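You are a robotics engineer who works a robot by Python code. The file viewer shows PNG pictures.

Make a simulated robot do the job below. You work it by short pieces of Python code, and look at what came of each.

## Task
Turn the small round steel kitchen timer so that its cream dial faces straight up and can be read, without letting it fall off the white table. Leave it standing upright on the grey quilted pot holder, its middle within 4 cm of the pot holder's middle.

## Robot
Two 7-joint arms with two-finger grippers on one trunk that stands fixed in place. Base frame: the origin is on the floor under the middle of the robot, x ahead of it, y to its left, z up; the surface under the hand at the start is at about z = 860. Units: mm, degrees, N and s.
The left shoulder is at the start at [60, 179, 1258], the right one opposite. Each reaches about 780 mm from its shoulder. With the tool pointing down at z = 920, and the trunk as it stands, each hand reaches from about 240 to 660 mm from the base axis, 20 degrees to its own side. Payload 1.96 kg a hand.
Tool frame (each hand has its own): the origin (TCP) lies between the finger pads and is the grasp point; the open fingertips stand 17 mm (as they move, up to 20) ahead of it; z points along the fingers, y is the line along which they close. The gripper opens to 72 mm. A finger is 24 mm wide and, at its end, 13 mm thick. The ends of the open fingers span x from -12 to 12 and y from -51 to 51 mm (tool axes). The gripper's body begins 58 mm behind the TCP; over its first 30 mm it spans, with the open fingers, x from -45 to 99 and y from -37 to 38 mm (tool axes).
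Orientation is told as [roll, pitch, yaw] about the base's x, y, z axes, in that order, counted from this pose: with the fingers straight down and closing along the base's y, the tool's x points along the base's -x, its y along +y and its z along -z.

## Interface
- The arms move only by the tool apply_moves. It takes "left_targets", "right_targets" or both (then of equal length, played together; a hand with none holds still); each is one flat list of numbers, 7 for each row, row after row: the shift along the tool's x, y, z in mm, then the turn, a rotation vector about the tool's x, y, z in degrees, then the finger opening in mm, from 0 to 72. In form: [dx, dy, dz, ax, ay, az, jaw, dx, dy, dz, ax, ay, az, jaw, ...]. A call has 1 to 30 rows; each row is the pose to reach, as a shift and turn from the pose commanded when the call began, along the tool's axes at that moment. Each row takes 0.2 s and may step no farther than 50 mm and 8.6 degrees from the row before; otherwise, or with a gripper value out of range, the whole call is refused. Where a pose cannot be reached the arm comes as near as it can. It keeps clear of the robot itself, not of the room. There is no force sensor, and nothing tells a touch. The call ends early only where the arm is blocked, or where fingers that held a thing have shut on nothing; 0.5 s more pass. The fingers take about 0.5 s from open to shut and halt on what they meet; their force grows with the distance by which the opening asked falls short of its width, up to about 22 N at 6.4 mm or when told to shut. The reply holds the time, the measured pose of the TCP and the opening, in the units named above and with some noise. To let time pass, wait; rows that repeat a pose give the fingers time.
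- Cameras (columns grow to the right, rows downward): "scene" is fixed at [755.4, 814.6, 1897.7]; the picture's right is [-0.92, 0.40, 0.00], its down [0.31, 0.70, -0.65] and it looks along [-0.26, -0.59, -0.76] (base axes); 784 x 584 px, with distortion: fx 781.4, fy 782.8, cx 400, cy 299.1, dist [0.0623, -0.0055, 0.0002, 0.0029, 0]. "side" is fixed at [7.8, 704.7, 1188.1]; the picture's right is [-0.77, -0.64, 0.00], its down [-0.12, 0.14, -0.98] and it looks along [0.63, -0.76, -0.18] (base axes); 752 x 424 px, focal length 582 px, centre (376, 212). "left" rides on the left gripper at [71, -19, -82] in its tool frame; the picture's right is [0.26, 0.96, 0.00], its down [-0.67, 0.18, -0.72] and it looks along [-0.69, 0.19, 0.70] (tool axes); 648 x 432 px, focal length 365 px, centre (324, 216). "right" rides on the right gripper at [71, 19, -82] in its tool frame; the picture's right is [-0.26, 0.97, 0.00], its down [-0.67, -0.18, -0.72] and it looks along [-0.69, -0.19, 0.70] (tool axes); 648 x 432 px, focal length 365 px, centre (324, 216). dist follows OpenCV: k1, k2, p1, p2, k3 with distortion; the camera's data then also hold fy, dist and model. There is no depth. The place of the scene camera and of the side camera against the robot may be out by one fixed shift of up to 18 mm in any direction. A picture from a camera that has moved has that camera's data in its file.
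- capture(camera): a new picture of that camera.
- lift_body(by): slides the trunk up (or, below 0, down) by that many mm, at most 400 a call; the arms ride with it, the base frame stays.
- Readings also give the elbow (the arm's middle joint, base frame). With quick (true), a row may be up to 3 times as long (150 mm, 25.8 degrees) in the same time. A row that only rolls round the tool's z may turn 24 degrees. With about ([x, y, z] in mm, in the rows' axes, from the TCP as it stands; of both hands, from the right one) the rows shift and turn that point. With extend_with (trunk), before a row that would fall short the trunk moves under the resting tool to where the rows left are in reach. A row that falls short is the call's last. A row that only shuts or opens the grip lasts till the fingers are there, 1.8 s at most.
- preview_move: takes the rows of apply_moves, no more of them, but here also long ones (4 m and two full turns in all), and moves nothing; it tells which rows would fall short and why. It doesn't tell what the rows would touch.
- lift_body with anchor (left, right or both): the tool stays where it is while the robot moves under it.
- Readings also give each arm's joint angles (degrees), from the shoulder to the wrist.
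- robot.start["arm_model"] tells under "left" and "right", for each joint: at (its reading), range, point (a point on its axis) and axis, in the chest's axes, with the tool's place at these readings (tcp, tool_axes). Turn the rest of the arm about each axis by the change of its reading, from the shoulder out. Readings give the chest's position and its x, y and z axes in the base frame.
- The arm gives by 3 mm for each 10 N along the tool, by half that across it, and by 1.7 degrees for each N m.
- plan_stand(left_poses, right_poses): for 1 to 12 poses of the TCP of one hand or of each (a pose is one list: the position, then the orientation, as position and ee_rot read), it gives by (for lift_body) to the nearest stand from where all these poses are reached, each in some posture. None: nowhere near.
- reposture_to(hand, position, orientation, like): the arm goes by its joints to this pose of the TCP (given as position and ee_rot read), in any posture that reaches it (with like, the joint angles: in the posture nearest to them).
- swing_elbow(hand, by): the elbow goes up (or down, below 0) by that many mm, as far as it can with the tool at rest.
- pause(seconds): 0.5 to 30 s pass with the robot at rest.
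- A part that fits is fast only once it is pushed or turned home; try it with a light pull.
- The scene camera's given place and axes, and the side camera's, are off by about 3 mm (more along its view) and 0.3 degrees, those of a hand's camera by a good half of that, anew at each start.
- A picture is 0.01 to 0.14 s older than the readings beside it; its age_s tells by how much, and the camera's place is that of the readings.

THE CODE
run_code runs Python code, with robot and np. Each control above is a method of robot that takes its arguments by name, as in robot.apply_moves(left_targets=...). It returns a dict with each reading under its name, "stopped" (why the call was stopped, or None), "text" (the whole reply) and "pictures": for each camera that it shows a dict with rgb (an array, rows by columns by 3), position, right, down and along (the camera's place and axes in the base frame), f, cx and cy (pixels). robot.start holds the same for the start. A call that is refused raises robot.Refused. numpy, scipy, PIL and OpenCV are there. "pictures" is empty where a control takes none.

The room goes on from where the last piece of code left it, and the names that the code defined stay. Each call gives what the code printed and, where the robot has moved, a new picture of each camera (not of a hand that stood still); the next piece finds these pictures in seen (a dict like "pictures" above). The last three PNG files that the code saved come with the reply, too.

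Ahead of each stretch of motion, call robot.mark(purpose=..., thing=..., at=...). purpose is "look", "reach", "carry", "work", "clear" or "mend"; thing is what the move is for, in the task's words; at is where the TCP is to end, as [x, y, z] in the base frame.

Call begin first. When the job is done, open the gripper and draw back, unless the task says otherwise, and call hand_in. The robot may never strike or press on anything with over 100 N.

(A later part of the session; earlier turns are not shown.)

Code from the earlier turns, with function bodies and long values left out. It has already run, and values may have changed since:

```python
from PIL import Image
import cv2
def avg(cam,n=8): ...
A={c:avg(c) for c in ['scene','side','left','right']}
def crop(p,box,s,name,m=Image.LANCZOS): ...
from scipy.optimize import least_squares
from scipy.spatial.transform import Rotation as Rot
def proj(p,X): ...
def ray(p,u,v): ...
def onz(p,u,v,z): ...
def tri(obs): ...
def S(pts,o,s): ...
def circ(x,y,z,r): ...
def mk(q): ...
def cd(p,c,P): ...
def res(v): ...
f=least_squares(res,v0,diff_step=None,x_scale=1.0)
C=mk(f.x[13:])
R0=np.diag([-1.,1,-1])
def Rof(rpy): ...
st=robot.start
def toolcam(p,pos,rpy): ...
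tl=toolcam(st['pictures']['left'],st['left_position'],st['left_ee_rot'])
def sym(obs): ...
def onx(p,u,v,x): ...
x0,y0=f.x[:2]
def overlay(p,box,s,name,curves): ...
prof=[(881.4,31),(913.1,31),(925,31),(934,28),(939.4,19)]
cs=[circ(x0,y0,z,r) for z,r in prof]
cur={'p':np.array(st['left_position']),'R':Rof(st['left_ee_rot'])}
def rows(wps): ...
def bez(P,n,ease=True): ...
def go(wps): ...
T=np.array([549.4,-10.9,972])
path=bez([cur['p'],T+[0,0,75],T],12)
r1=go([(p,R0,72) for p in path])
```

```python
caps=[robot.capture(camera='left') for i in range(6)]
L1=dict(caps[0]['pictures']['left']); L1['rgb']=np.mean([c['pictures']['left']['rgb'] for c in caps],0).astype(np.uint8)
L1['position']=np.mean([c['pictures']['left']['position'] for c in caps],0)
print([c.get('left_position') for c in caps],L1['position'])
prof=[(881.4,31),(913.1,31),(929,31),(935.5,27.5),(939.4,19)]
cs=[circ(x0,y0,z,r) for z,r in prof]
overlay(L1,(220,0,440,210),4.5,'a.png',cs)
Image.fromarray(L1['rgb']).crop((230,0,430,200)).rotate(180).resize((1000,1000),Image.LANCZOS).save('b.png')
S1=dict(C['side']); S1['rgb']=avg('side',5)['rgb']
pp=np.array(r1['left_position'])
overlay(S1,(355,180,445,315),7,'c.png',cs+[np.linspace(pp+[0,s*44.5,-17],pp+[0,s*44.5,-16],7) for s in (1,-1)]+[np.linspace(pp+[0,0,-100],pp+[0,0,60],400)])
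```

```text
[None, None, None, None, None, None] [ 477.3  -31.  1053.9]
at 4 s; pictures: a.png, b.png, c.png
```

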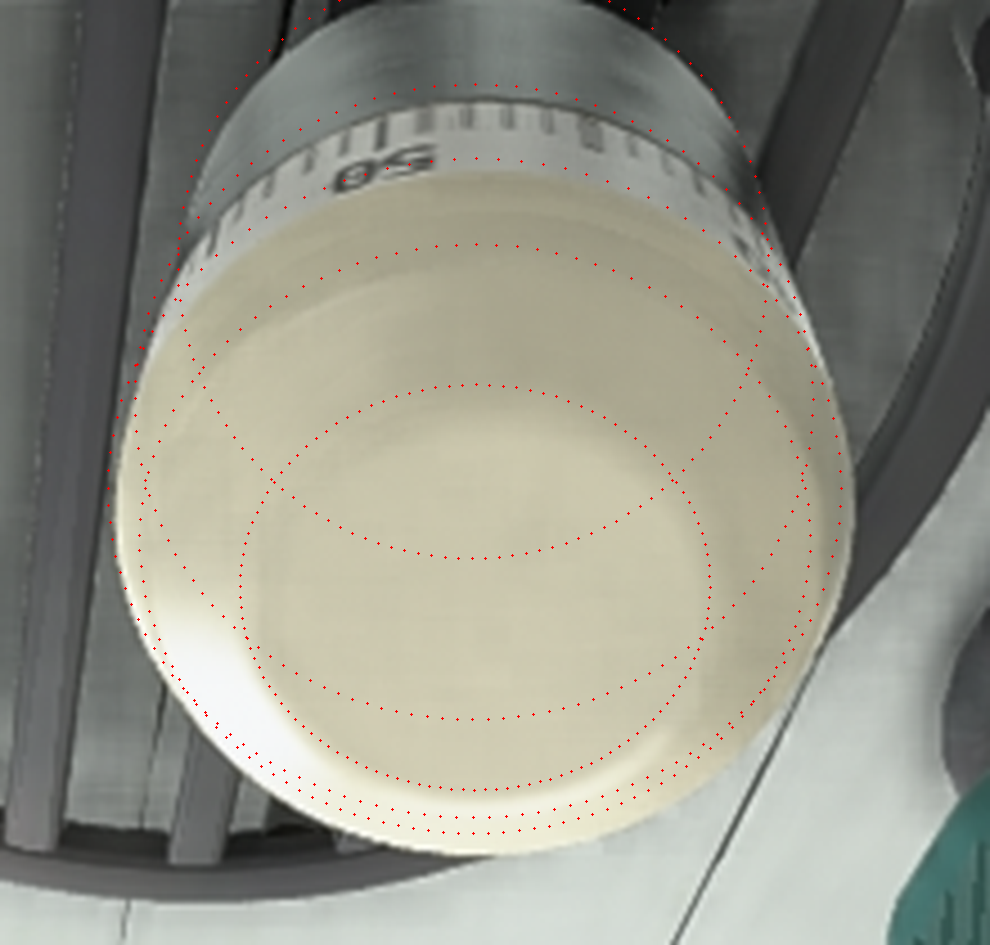

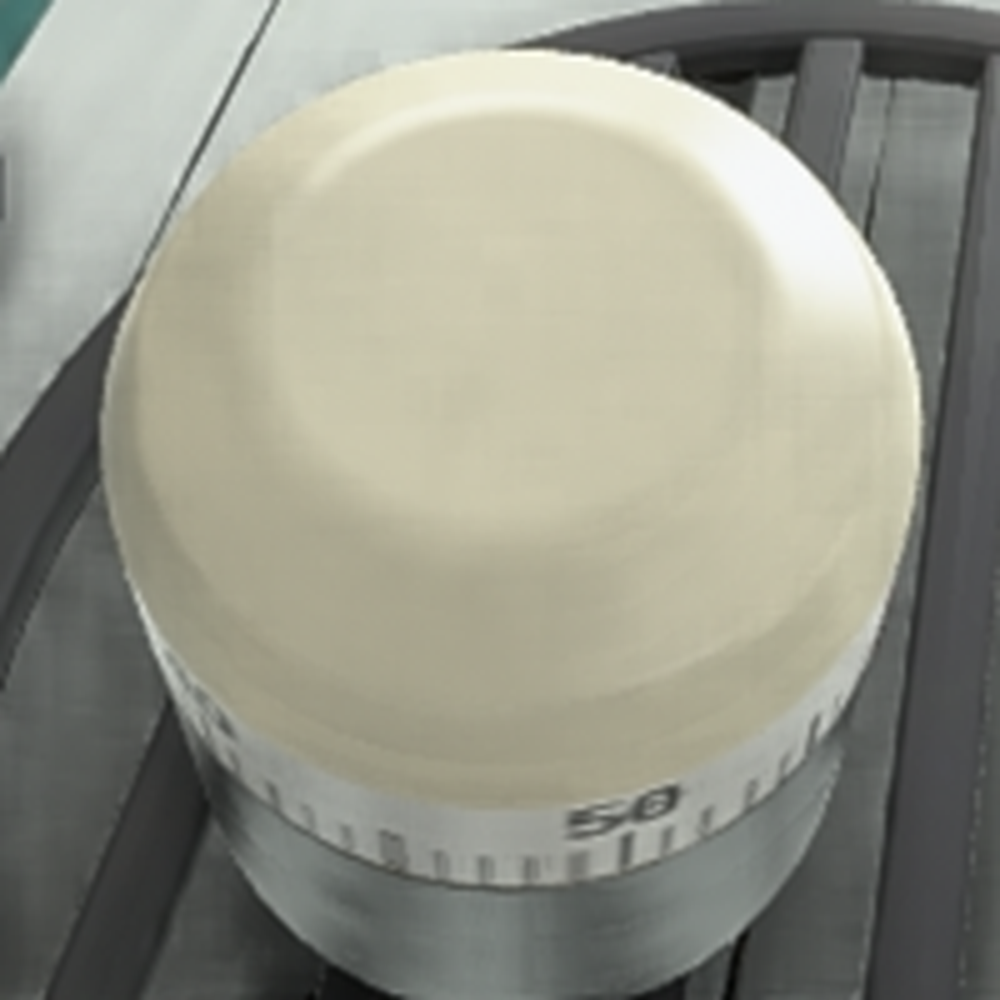

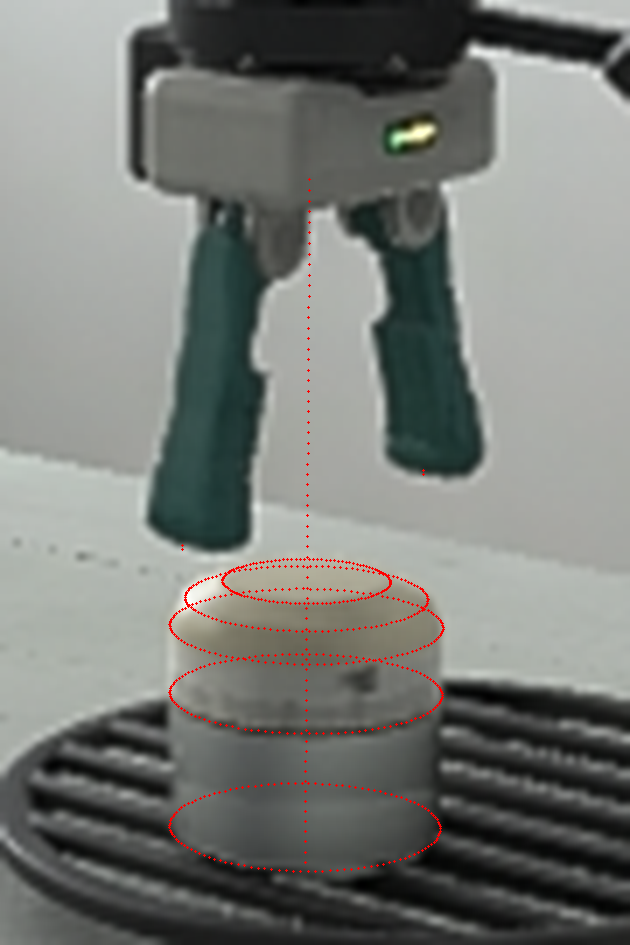

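```python
G=np.array([551.4,-9.5,925.5])
path=bez([cur['p'],G+[0,0,28],G],5)
robot.mark(purpose='reach',thing='kitchen timer',at=G.tolist())
r2=go([(p,R0,72) for p in path]+[(G,R0,52)])
```

```text
time_s: 5.3
left_position: [550.2, -8.5, 927.1]
left_ee_rot: [-0.2, -0.2, 0.0]
left_finger_gap: 66.2
left_joint angles: [-20.0, 73.3, 1.6, 59.4, -2.0, 47.0, 21.9]
left_elbow: [315.2, 85.4, 1300.7]
right_position: [392.3, -90.3, 1179.6]
right_ee_rot: [0.0, 0.1, 0.1]
right_finger_gap: 72.0
right_joint angles: [2.5, 7.2, 18.5, 118.6, -2.8, 54.6, 17.5]
right_elbow: [127.9, -170.5, 1521.9]
left joints allow a turn about the tool's z of: [210.0, -170.0]
trunk travel left (down, up): [-803.0, 187.0]
chest position: [3.1, -0.8, 1259.0]
chest axes: [[1.0, 0.0, -0.0021], [0.0, 1.0, 0.0004], [0.0021, -0.0004, 1.0]]
at 5 s; pictures: scene, left, side
```

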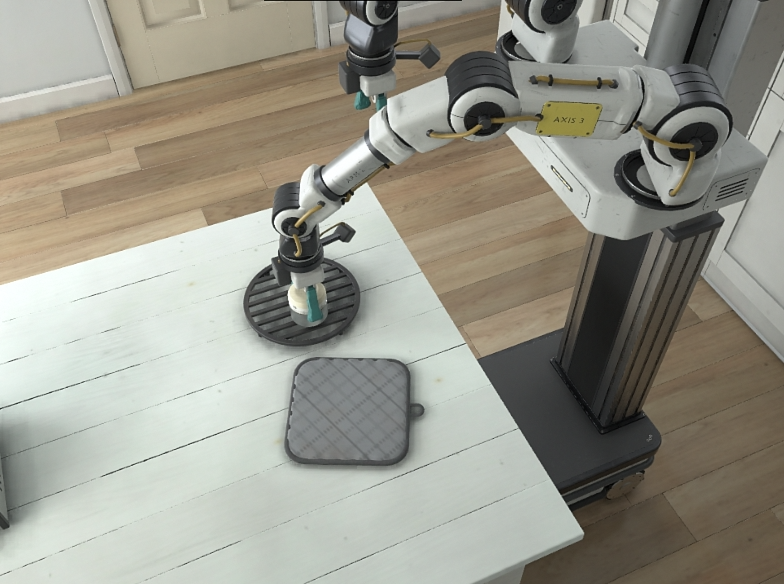

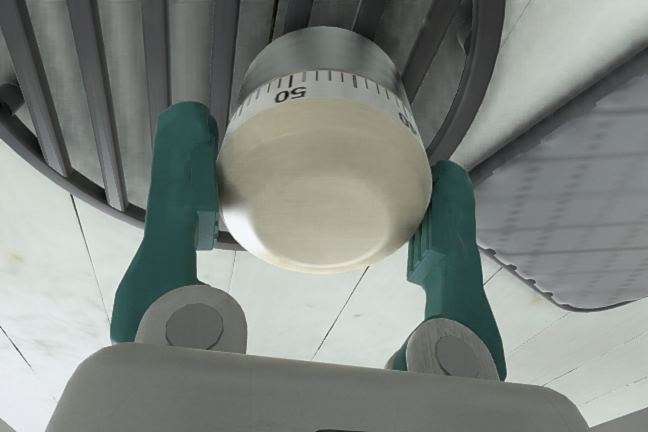

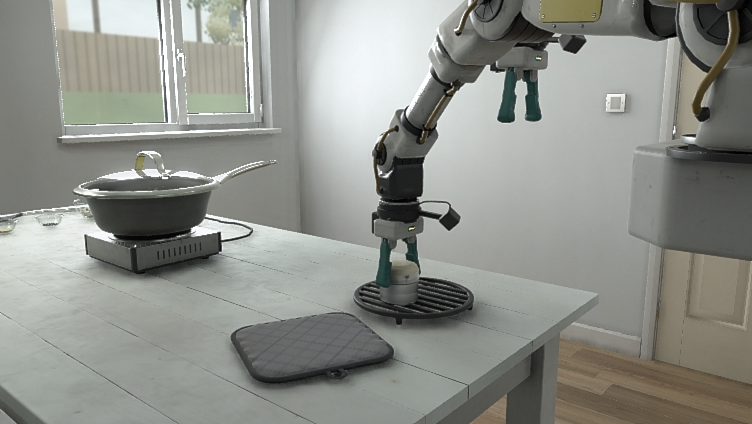

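```python
L2=avg('left',4)
from scipy.ndimage import gaussian_filter, map_coordinates
def ortho(p,z,xs,ys):
    X,Y=np.meshgrid(xs,ys,indexing='ij'); uv=proj(p,np.c_[X.ravel(),Y.ravel(),np.full(X.size,z)])-0.5
    g=p['rgb'].astype(float).mean(2)
    return map_coordinates(g,[uv[:,1],uv[:,0]],order=1,cval=np.nan).reshape(X.shape)
xs=np.arange(420,690,.5); ys=np.arange(50,320,.5)
ims=[ortho(p,870,xs,ys) for p in (C['scene'],C['side'],C['left'],C['right'],L1,L2)]
Image.fromarray(np.nan_to_num(np.vstack([np.hstack(ims[:3]),np.hstack(ims[3:])])).astype(np.uint8)).save('a.png')
X,Y=np.meshgrid(xs,ys,indexing='ij'); m=np.hypot(X-554,Y-183)<62
def hp(a): return gaussian_filter(a,2)-gaussian_filter(a,8)
for z in range(862,880,2):
    h=[hp(ortho(p,z,xs,ys)) for p in (C['scene'],C['side'],C['left'],C['right'],L1)]
    o=[]
    for i,j in [(0,1),(0,2),(1,2),(2,3),(0,3),(2,4),(1,4)]:
        k=m&np.isfinite(h[i])&np.isfinite(h[j]); o.append(np.corrcoef(h[i][k],h[j][k])[0,1])
    print(z,np.round(o,2))
mask=cv2.morphologyEx((ims[0]<150).astype(np.uint8),cv2.MORPH_OPEN,cv2.getStructuringElement(cv2.MORPH_ELLIPSE,(91,91)))
n,lab=cv2.connectedComponents(mask); k=lab==lab[270,270]; print(X[k].mean(),Y[k].mean())
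crop(seen['side'],(355,200,445,315),8,'b.png')
```

```text
862 [-0.09 -0.05 -0.37 -0.04 -0.02 -0.3   0.47]
864 [ 0.08 -0.17 -0.35  0.23 -0.17 -0.35  0.8 ]
866 [-0.14 -0.21  0.07  0.55 -0.32 -0.31  0.43]
868 [-0.47 -0.1   0.36  0.82 -0.22 -0.08  0.37]
870 [0.27 0.49 0.62 0.96 0.46 0.29 0.15]
872 [0.87 0.97 0.84 0.93 0.97 0.61 0.27]
874 [-0.23  0.56  0.28  0.74  0.22  0.73 -0.14]
876 [-0.36 -0.01 -0.26  0.48 -0.37  0.68 -0.18]
878 [ 0.02 -0.09 -0.3   0.23 -0.3   0.55 -0.27]
549.3512861460854 191.29392875991255
at 5 s; pictures: a.png, b.png
```

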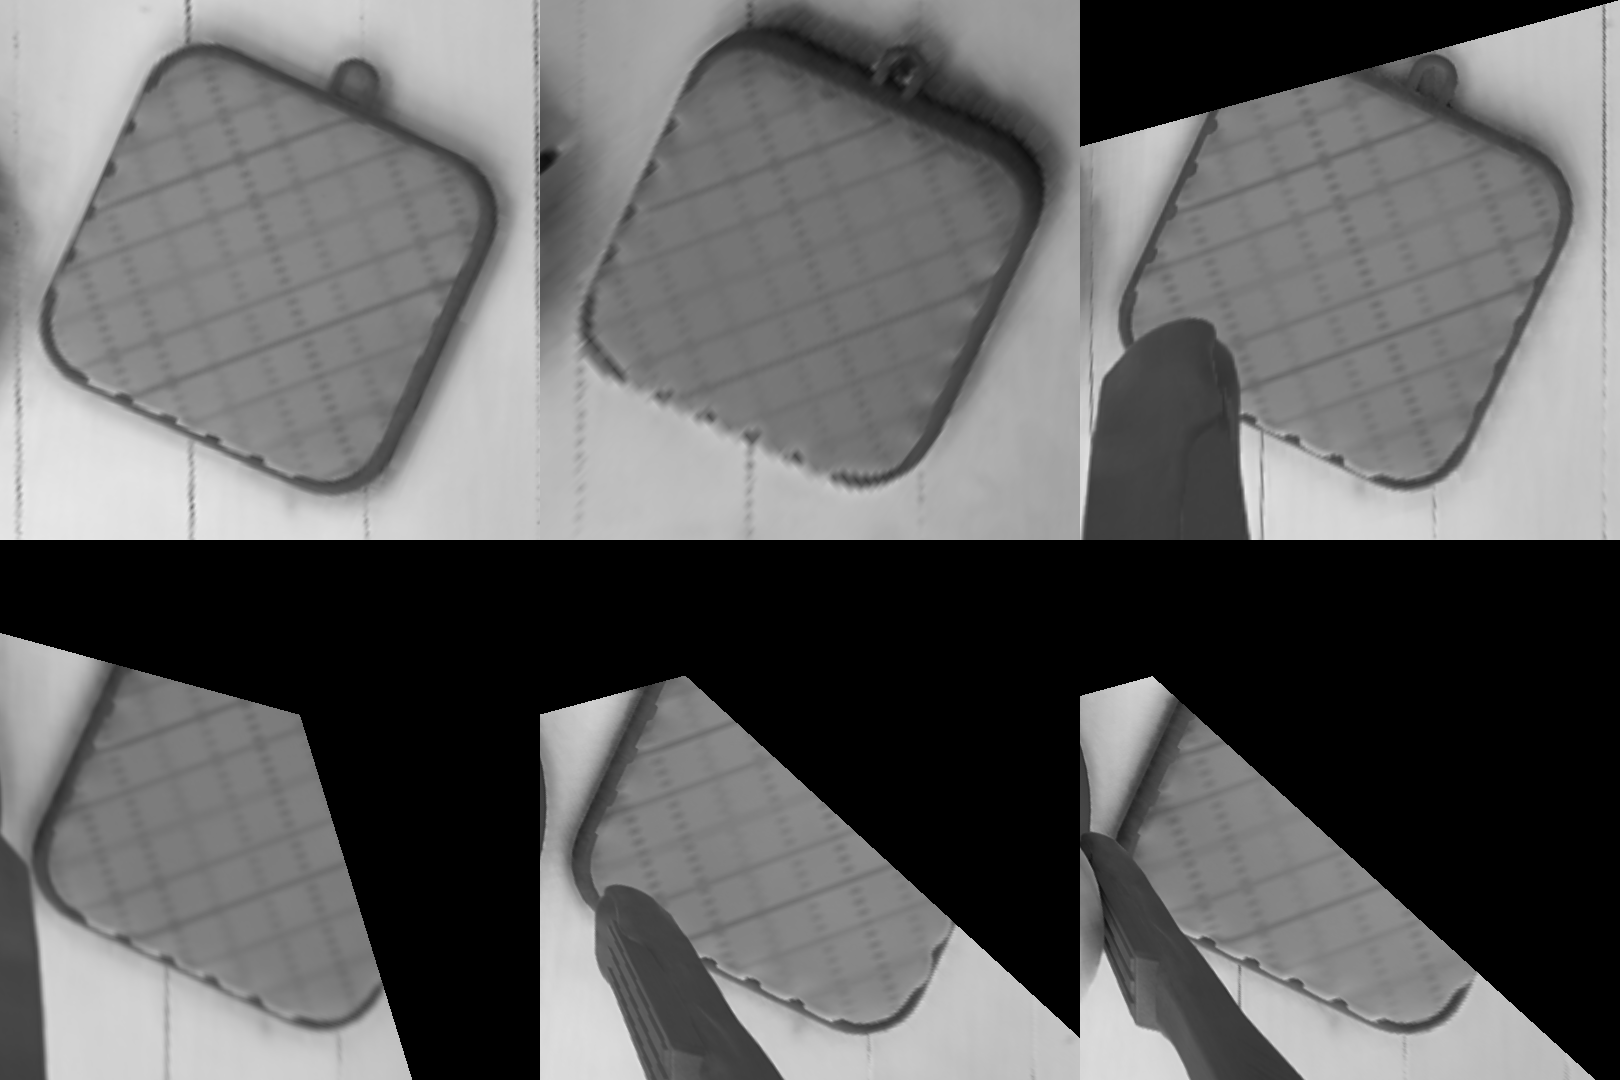

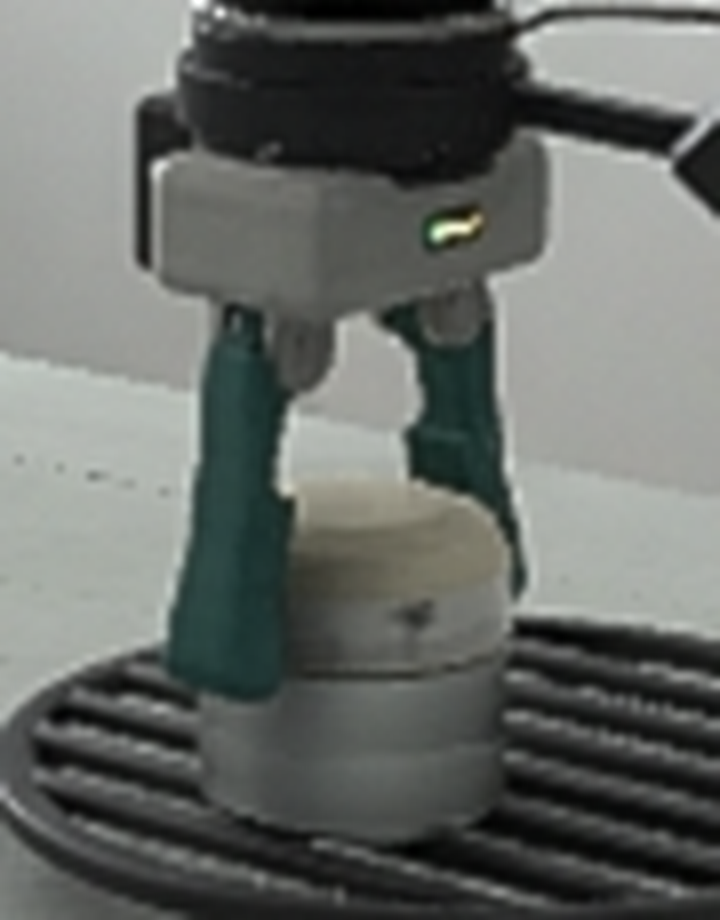

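```python
D=np.array([554.5,182.5,916.5])
path=bez([G,G+[0,0,45],G+[0,15,45],D+[0,-15,50],D+[0,0,50],D],16)
print(path.round(0).tolist())
robot.mark(purpose='carry',thing='kitchen timer',at=D.tolist())
r3=go([(p,R0,52) for p in path])
crop(robot.capture(camera='side')['pictures']['side'],(255,240,375,380),7,'a.png')
```

```text
[[551.0, -9.0, 928.0], [551.0, -9.0, 935.0], [551.0, -6.0, 945.0], [552.0, 4.0, 956.0], [552.0, 22.0, 962.0], [552.0, 42.0, 964.0], [553.0, 65.0, 966.0], [553.0, 89.0, 965.0], [553.0, 112.0, 964.0], [554.0, 135.0, 961.0], [554.0, 155.0, 957.0], [554.0, 171.0, 949.0], [554.0, 180.0, 937.0], [554.0, 182.0, 926.0], [554.0, 182.0, 919.0], [554.0, 182.0, 916.0]]
time_s: 8.8
left_position: [552.7, 182.8, 919.6]
left_ee_rot: [0.1, -0.2, 0.0]
left_finger_gap: 66.2
left_joint angles: [1.6, 68.0, 1.7, 72.2, -2.5, 39.5, 1.0]
left_elbow: [322.8, 183.0, 1323.3]
right_position: [391.5, -89.5, 1181.1]
right_ee_rot: [-0.1, 0.1, 0.1]
right_finger_gap: 72.0
right_joint angles: [2.5, 7.1, 18.5, 118.7, -2.8, 54.6, 17.5]
right_elbow: [125.2, -169.6, 1524.0]
left joints allow a turn about the tool's z of: [200.0, -200.0]
trunk travel left (down, up): [-803.0, 187.0]
chest position: [2.1, 0.6, 1257.8]
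chest axes: [[1.0, 0.0001, -0.002], [-0.0001, 1.0, -0.0003], [0.002, 0.0003, 1.0]]
at 9 s; pictures: scene, left, side, a.png
```

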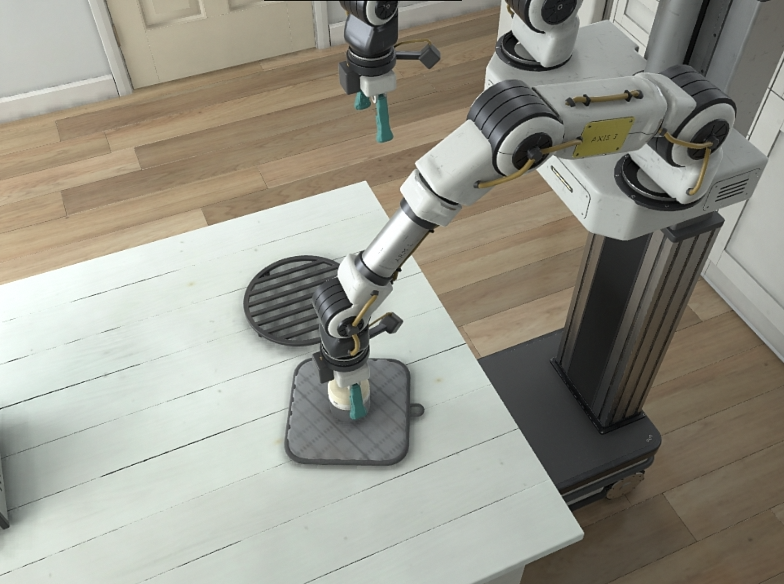

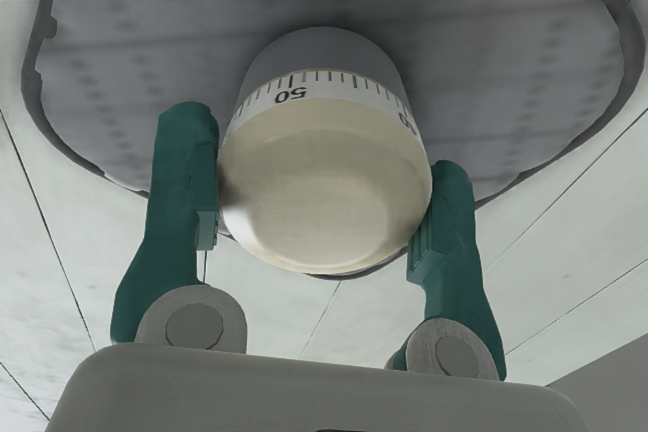

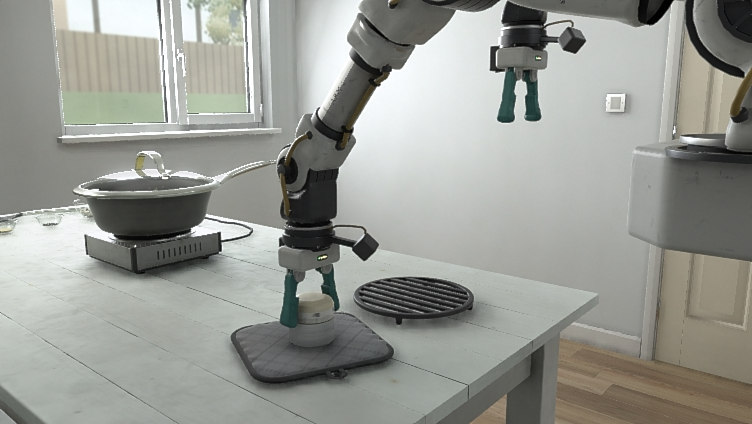

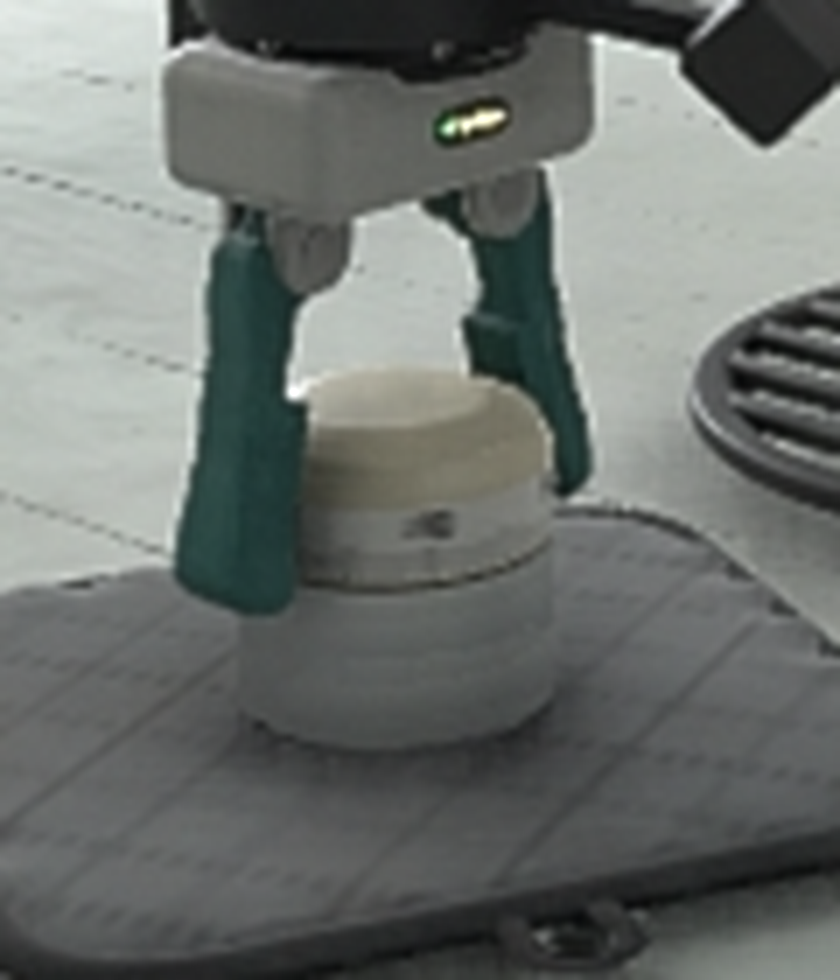

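```python
E=D+[-50,10,150]
robot.mark(purpose='clear',thing='kitchen timer',at=E.tolist())
r4=go([(D,R0,72)]+[(p,R0,72) for p in bez([D,D+[0,0,60],D+[0,0,110],E],8)])
F={c:dict(C[c],rgb=avg(c,4)['rgb']) for c in ('scene','side')}
cs=[circ(553.5,182.5,z-8,r) for z,r in prof]
overlay(F['scene'],(230,240,440,480),4,'a.png',[cs[0],cs[-1],circ(553.5,182.5,872,40)])
overlay(F['side'],(220,260,480,400),5,'b.png',[cs[0],cs[-1]])
Image.fromarray(np.clip(np.abs(F['scene']['rgb'].astype(int)-A['scene']['rgb'])*3,0,255).astype(np.uint8)).save('c.png')
```

```text
time_s: 12.1
left_position: [503.3, 193.2, 1067.4]
left_ee_rot: [0.1, -0.2, 0.0]
left_finger_gap: 72.0
left_joint angles: [3.6, 37.7, 2.1, 96.7, -1.9, 45.3, -0.6]
left_elbow: [252.1, 187.7, 1452.1]
right_position: [391.8, -89.6, 1180.9]
right_ee_rot: [-0.1, 0.1, 0.1]
right_finger_gap: 72.0
right_joint angles: [2.5, 7.2, 18.4, 118.5, -2.9, 54.7, 17.5]
right_elbow: [126.7, -172.1, 1520.4]
left joints allow a turn about the tool's z of: [200.0, -200.0]
trunk travel left (down, up): [-803.0, 187.0]
chest position: [2.0, 0.5, 1257.7]
chest axes: [[1.0, 0.0, -0.0019], [0.0, 1.0, -0.0002], [0.0019, 0.0002, 1.0]]
at 12 s; pictures: scene, left, side, a.png, b.png, c.png
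```

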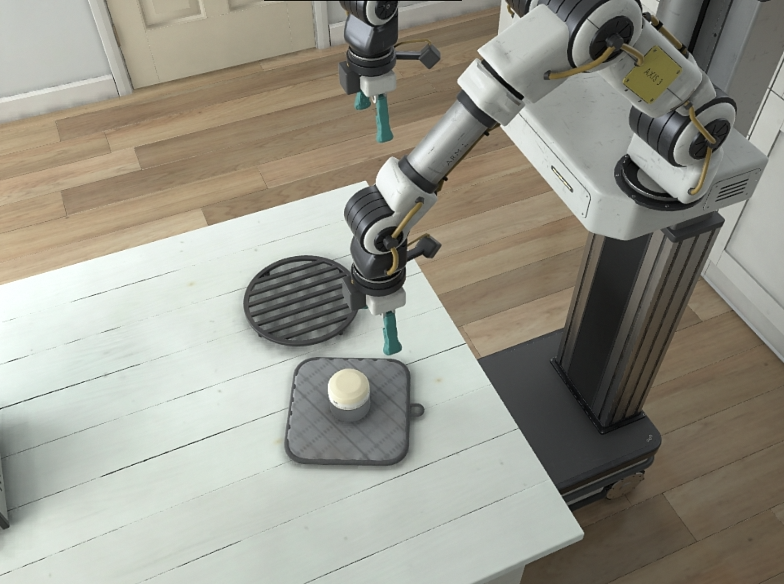

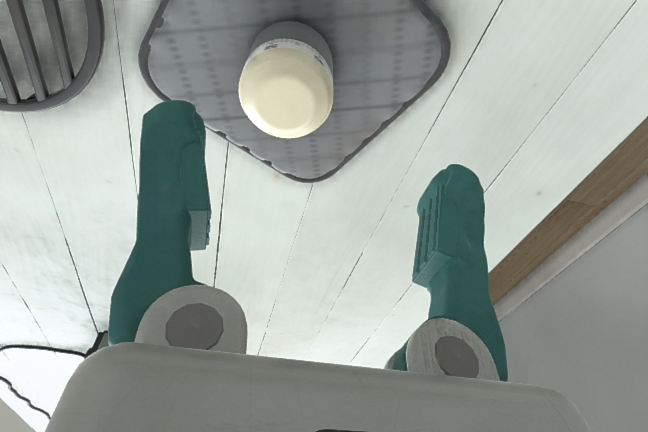

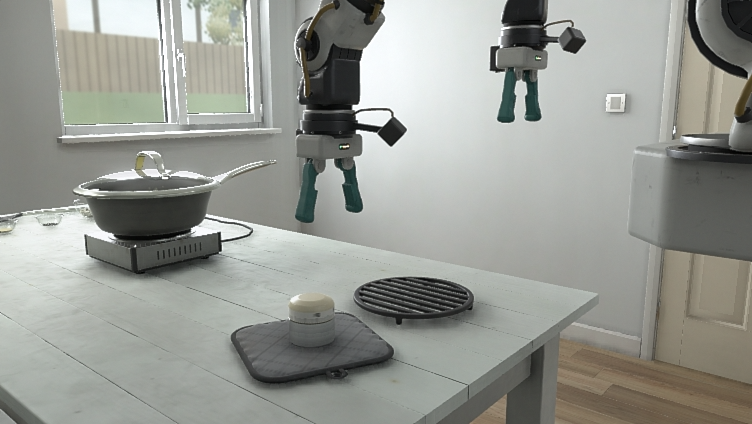

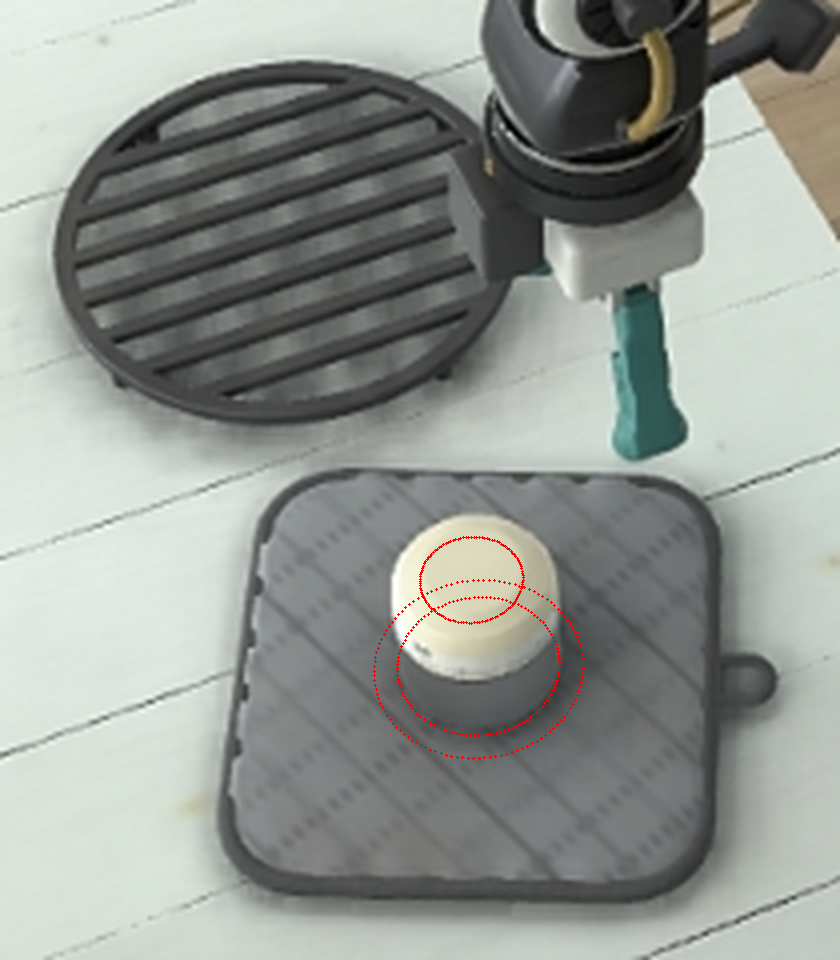

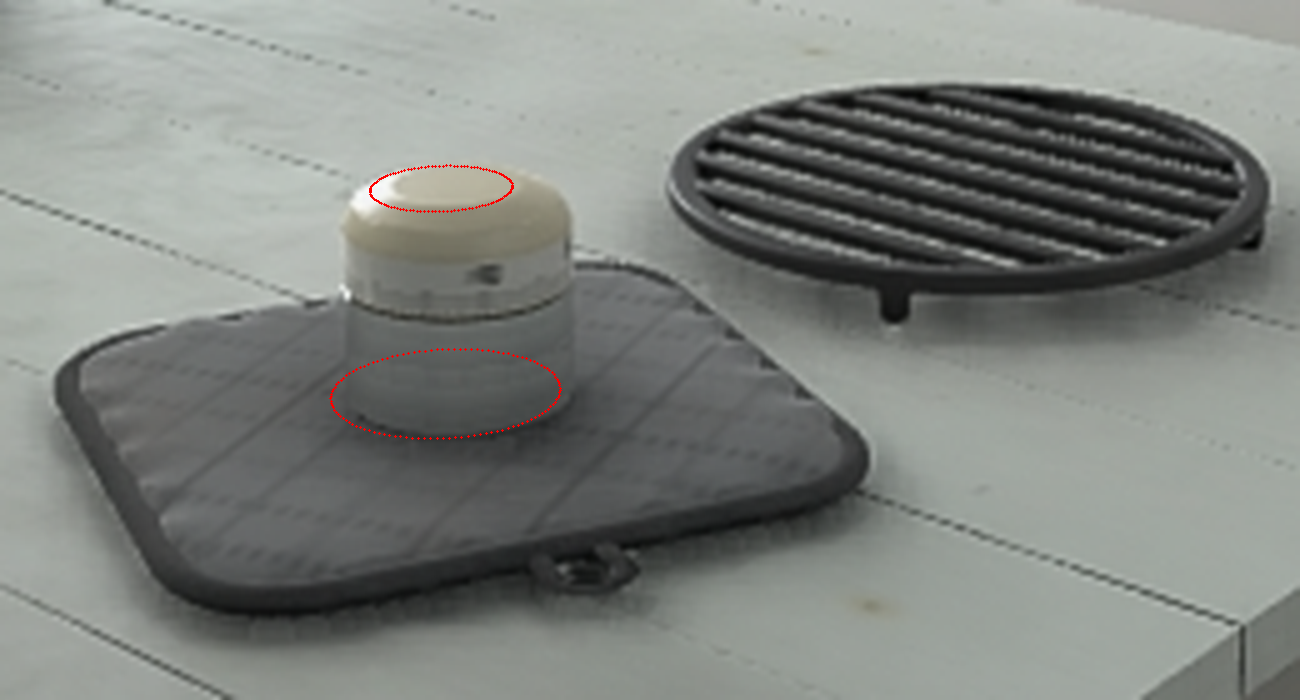

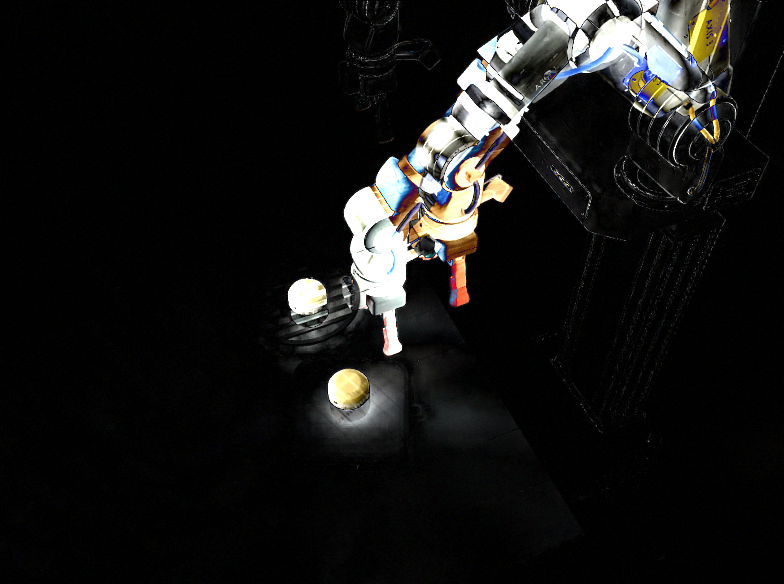

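Request:
hand_in()

```text
Handed in.
```

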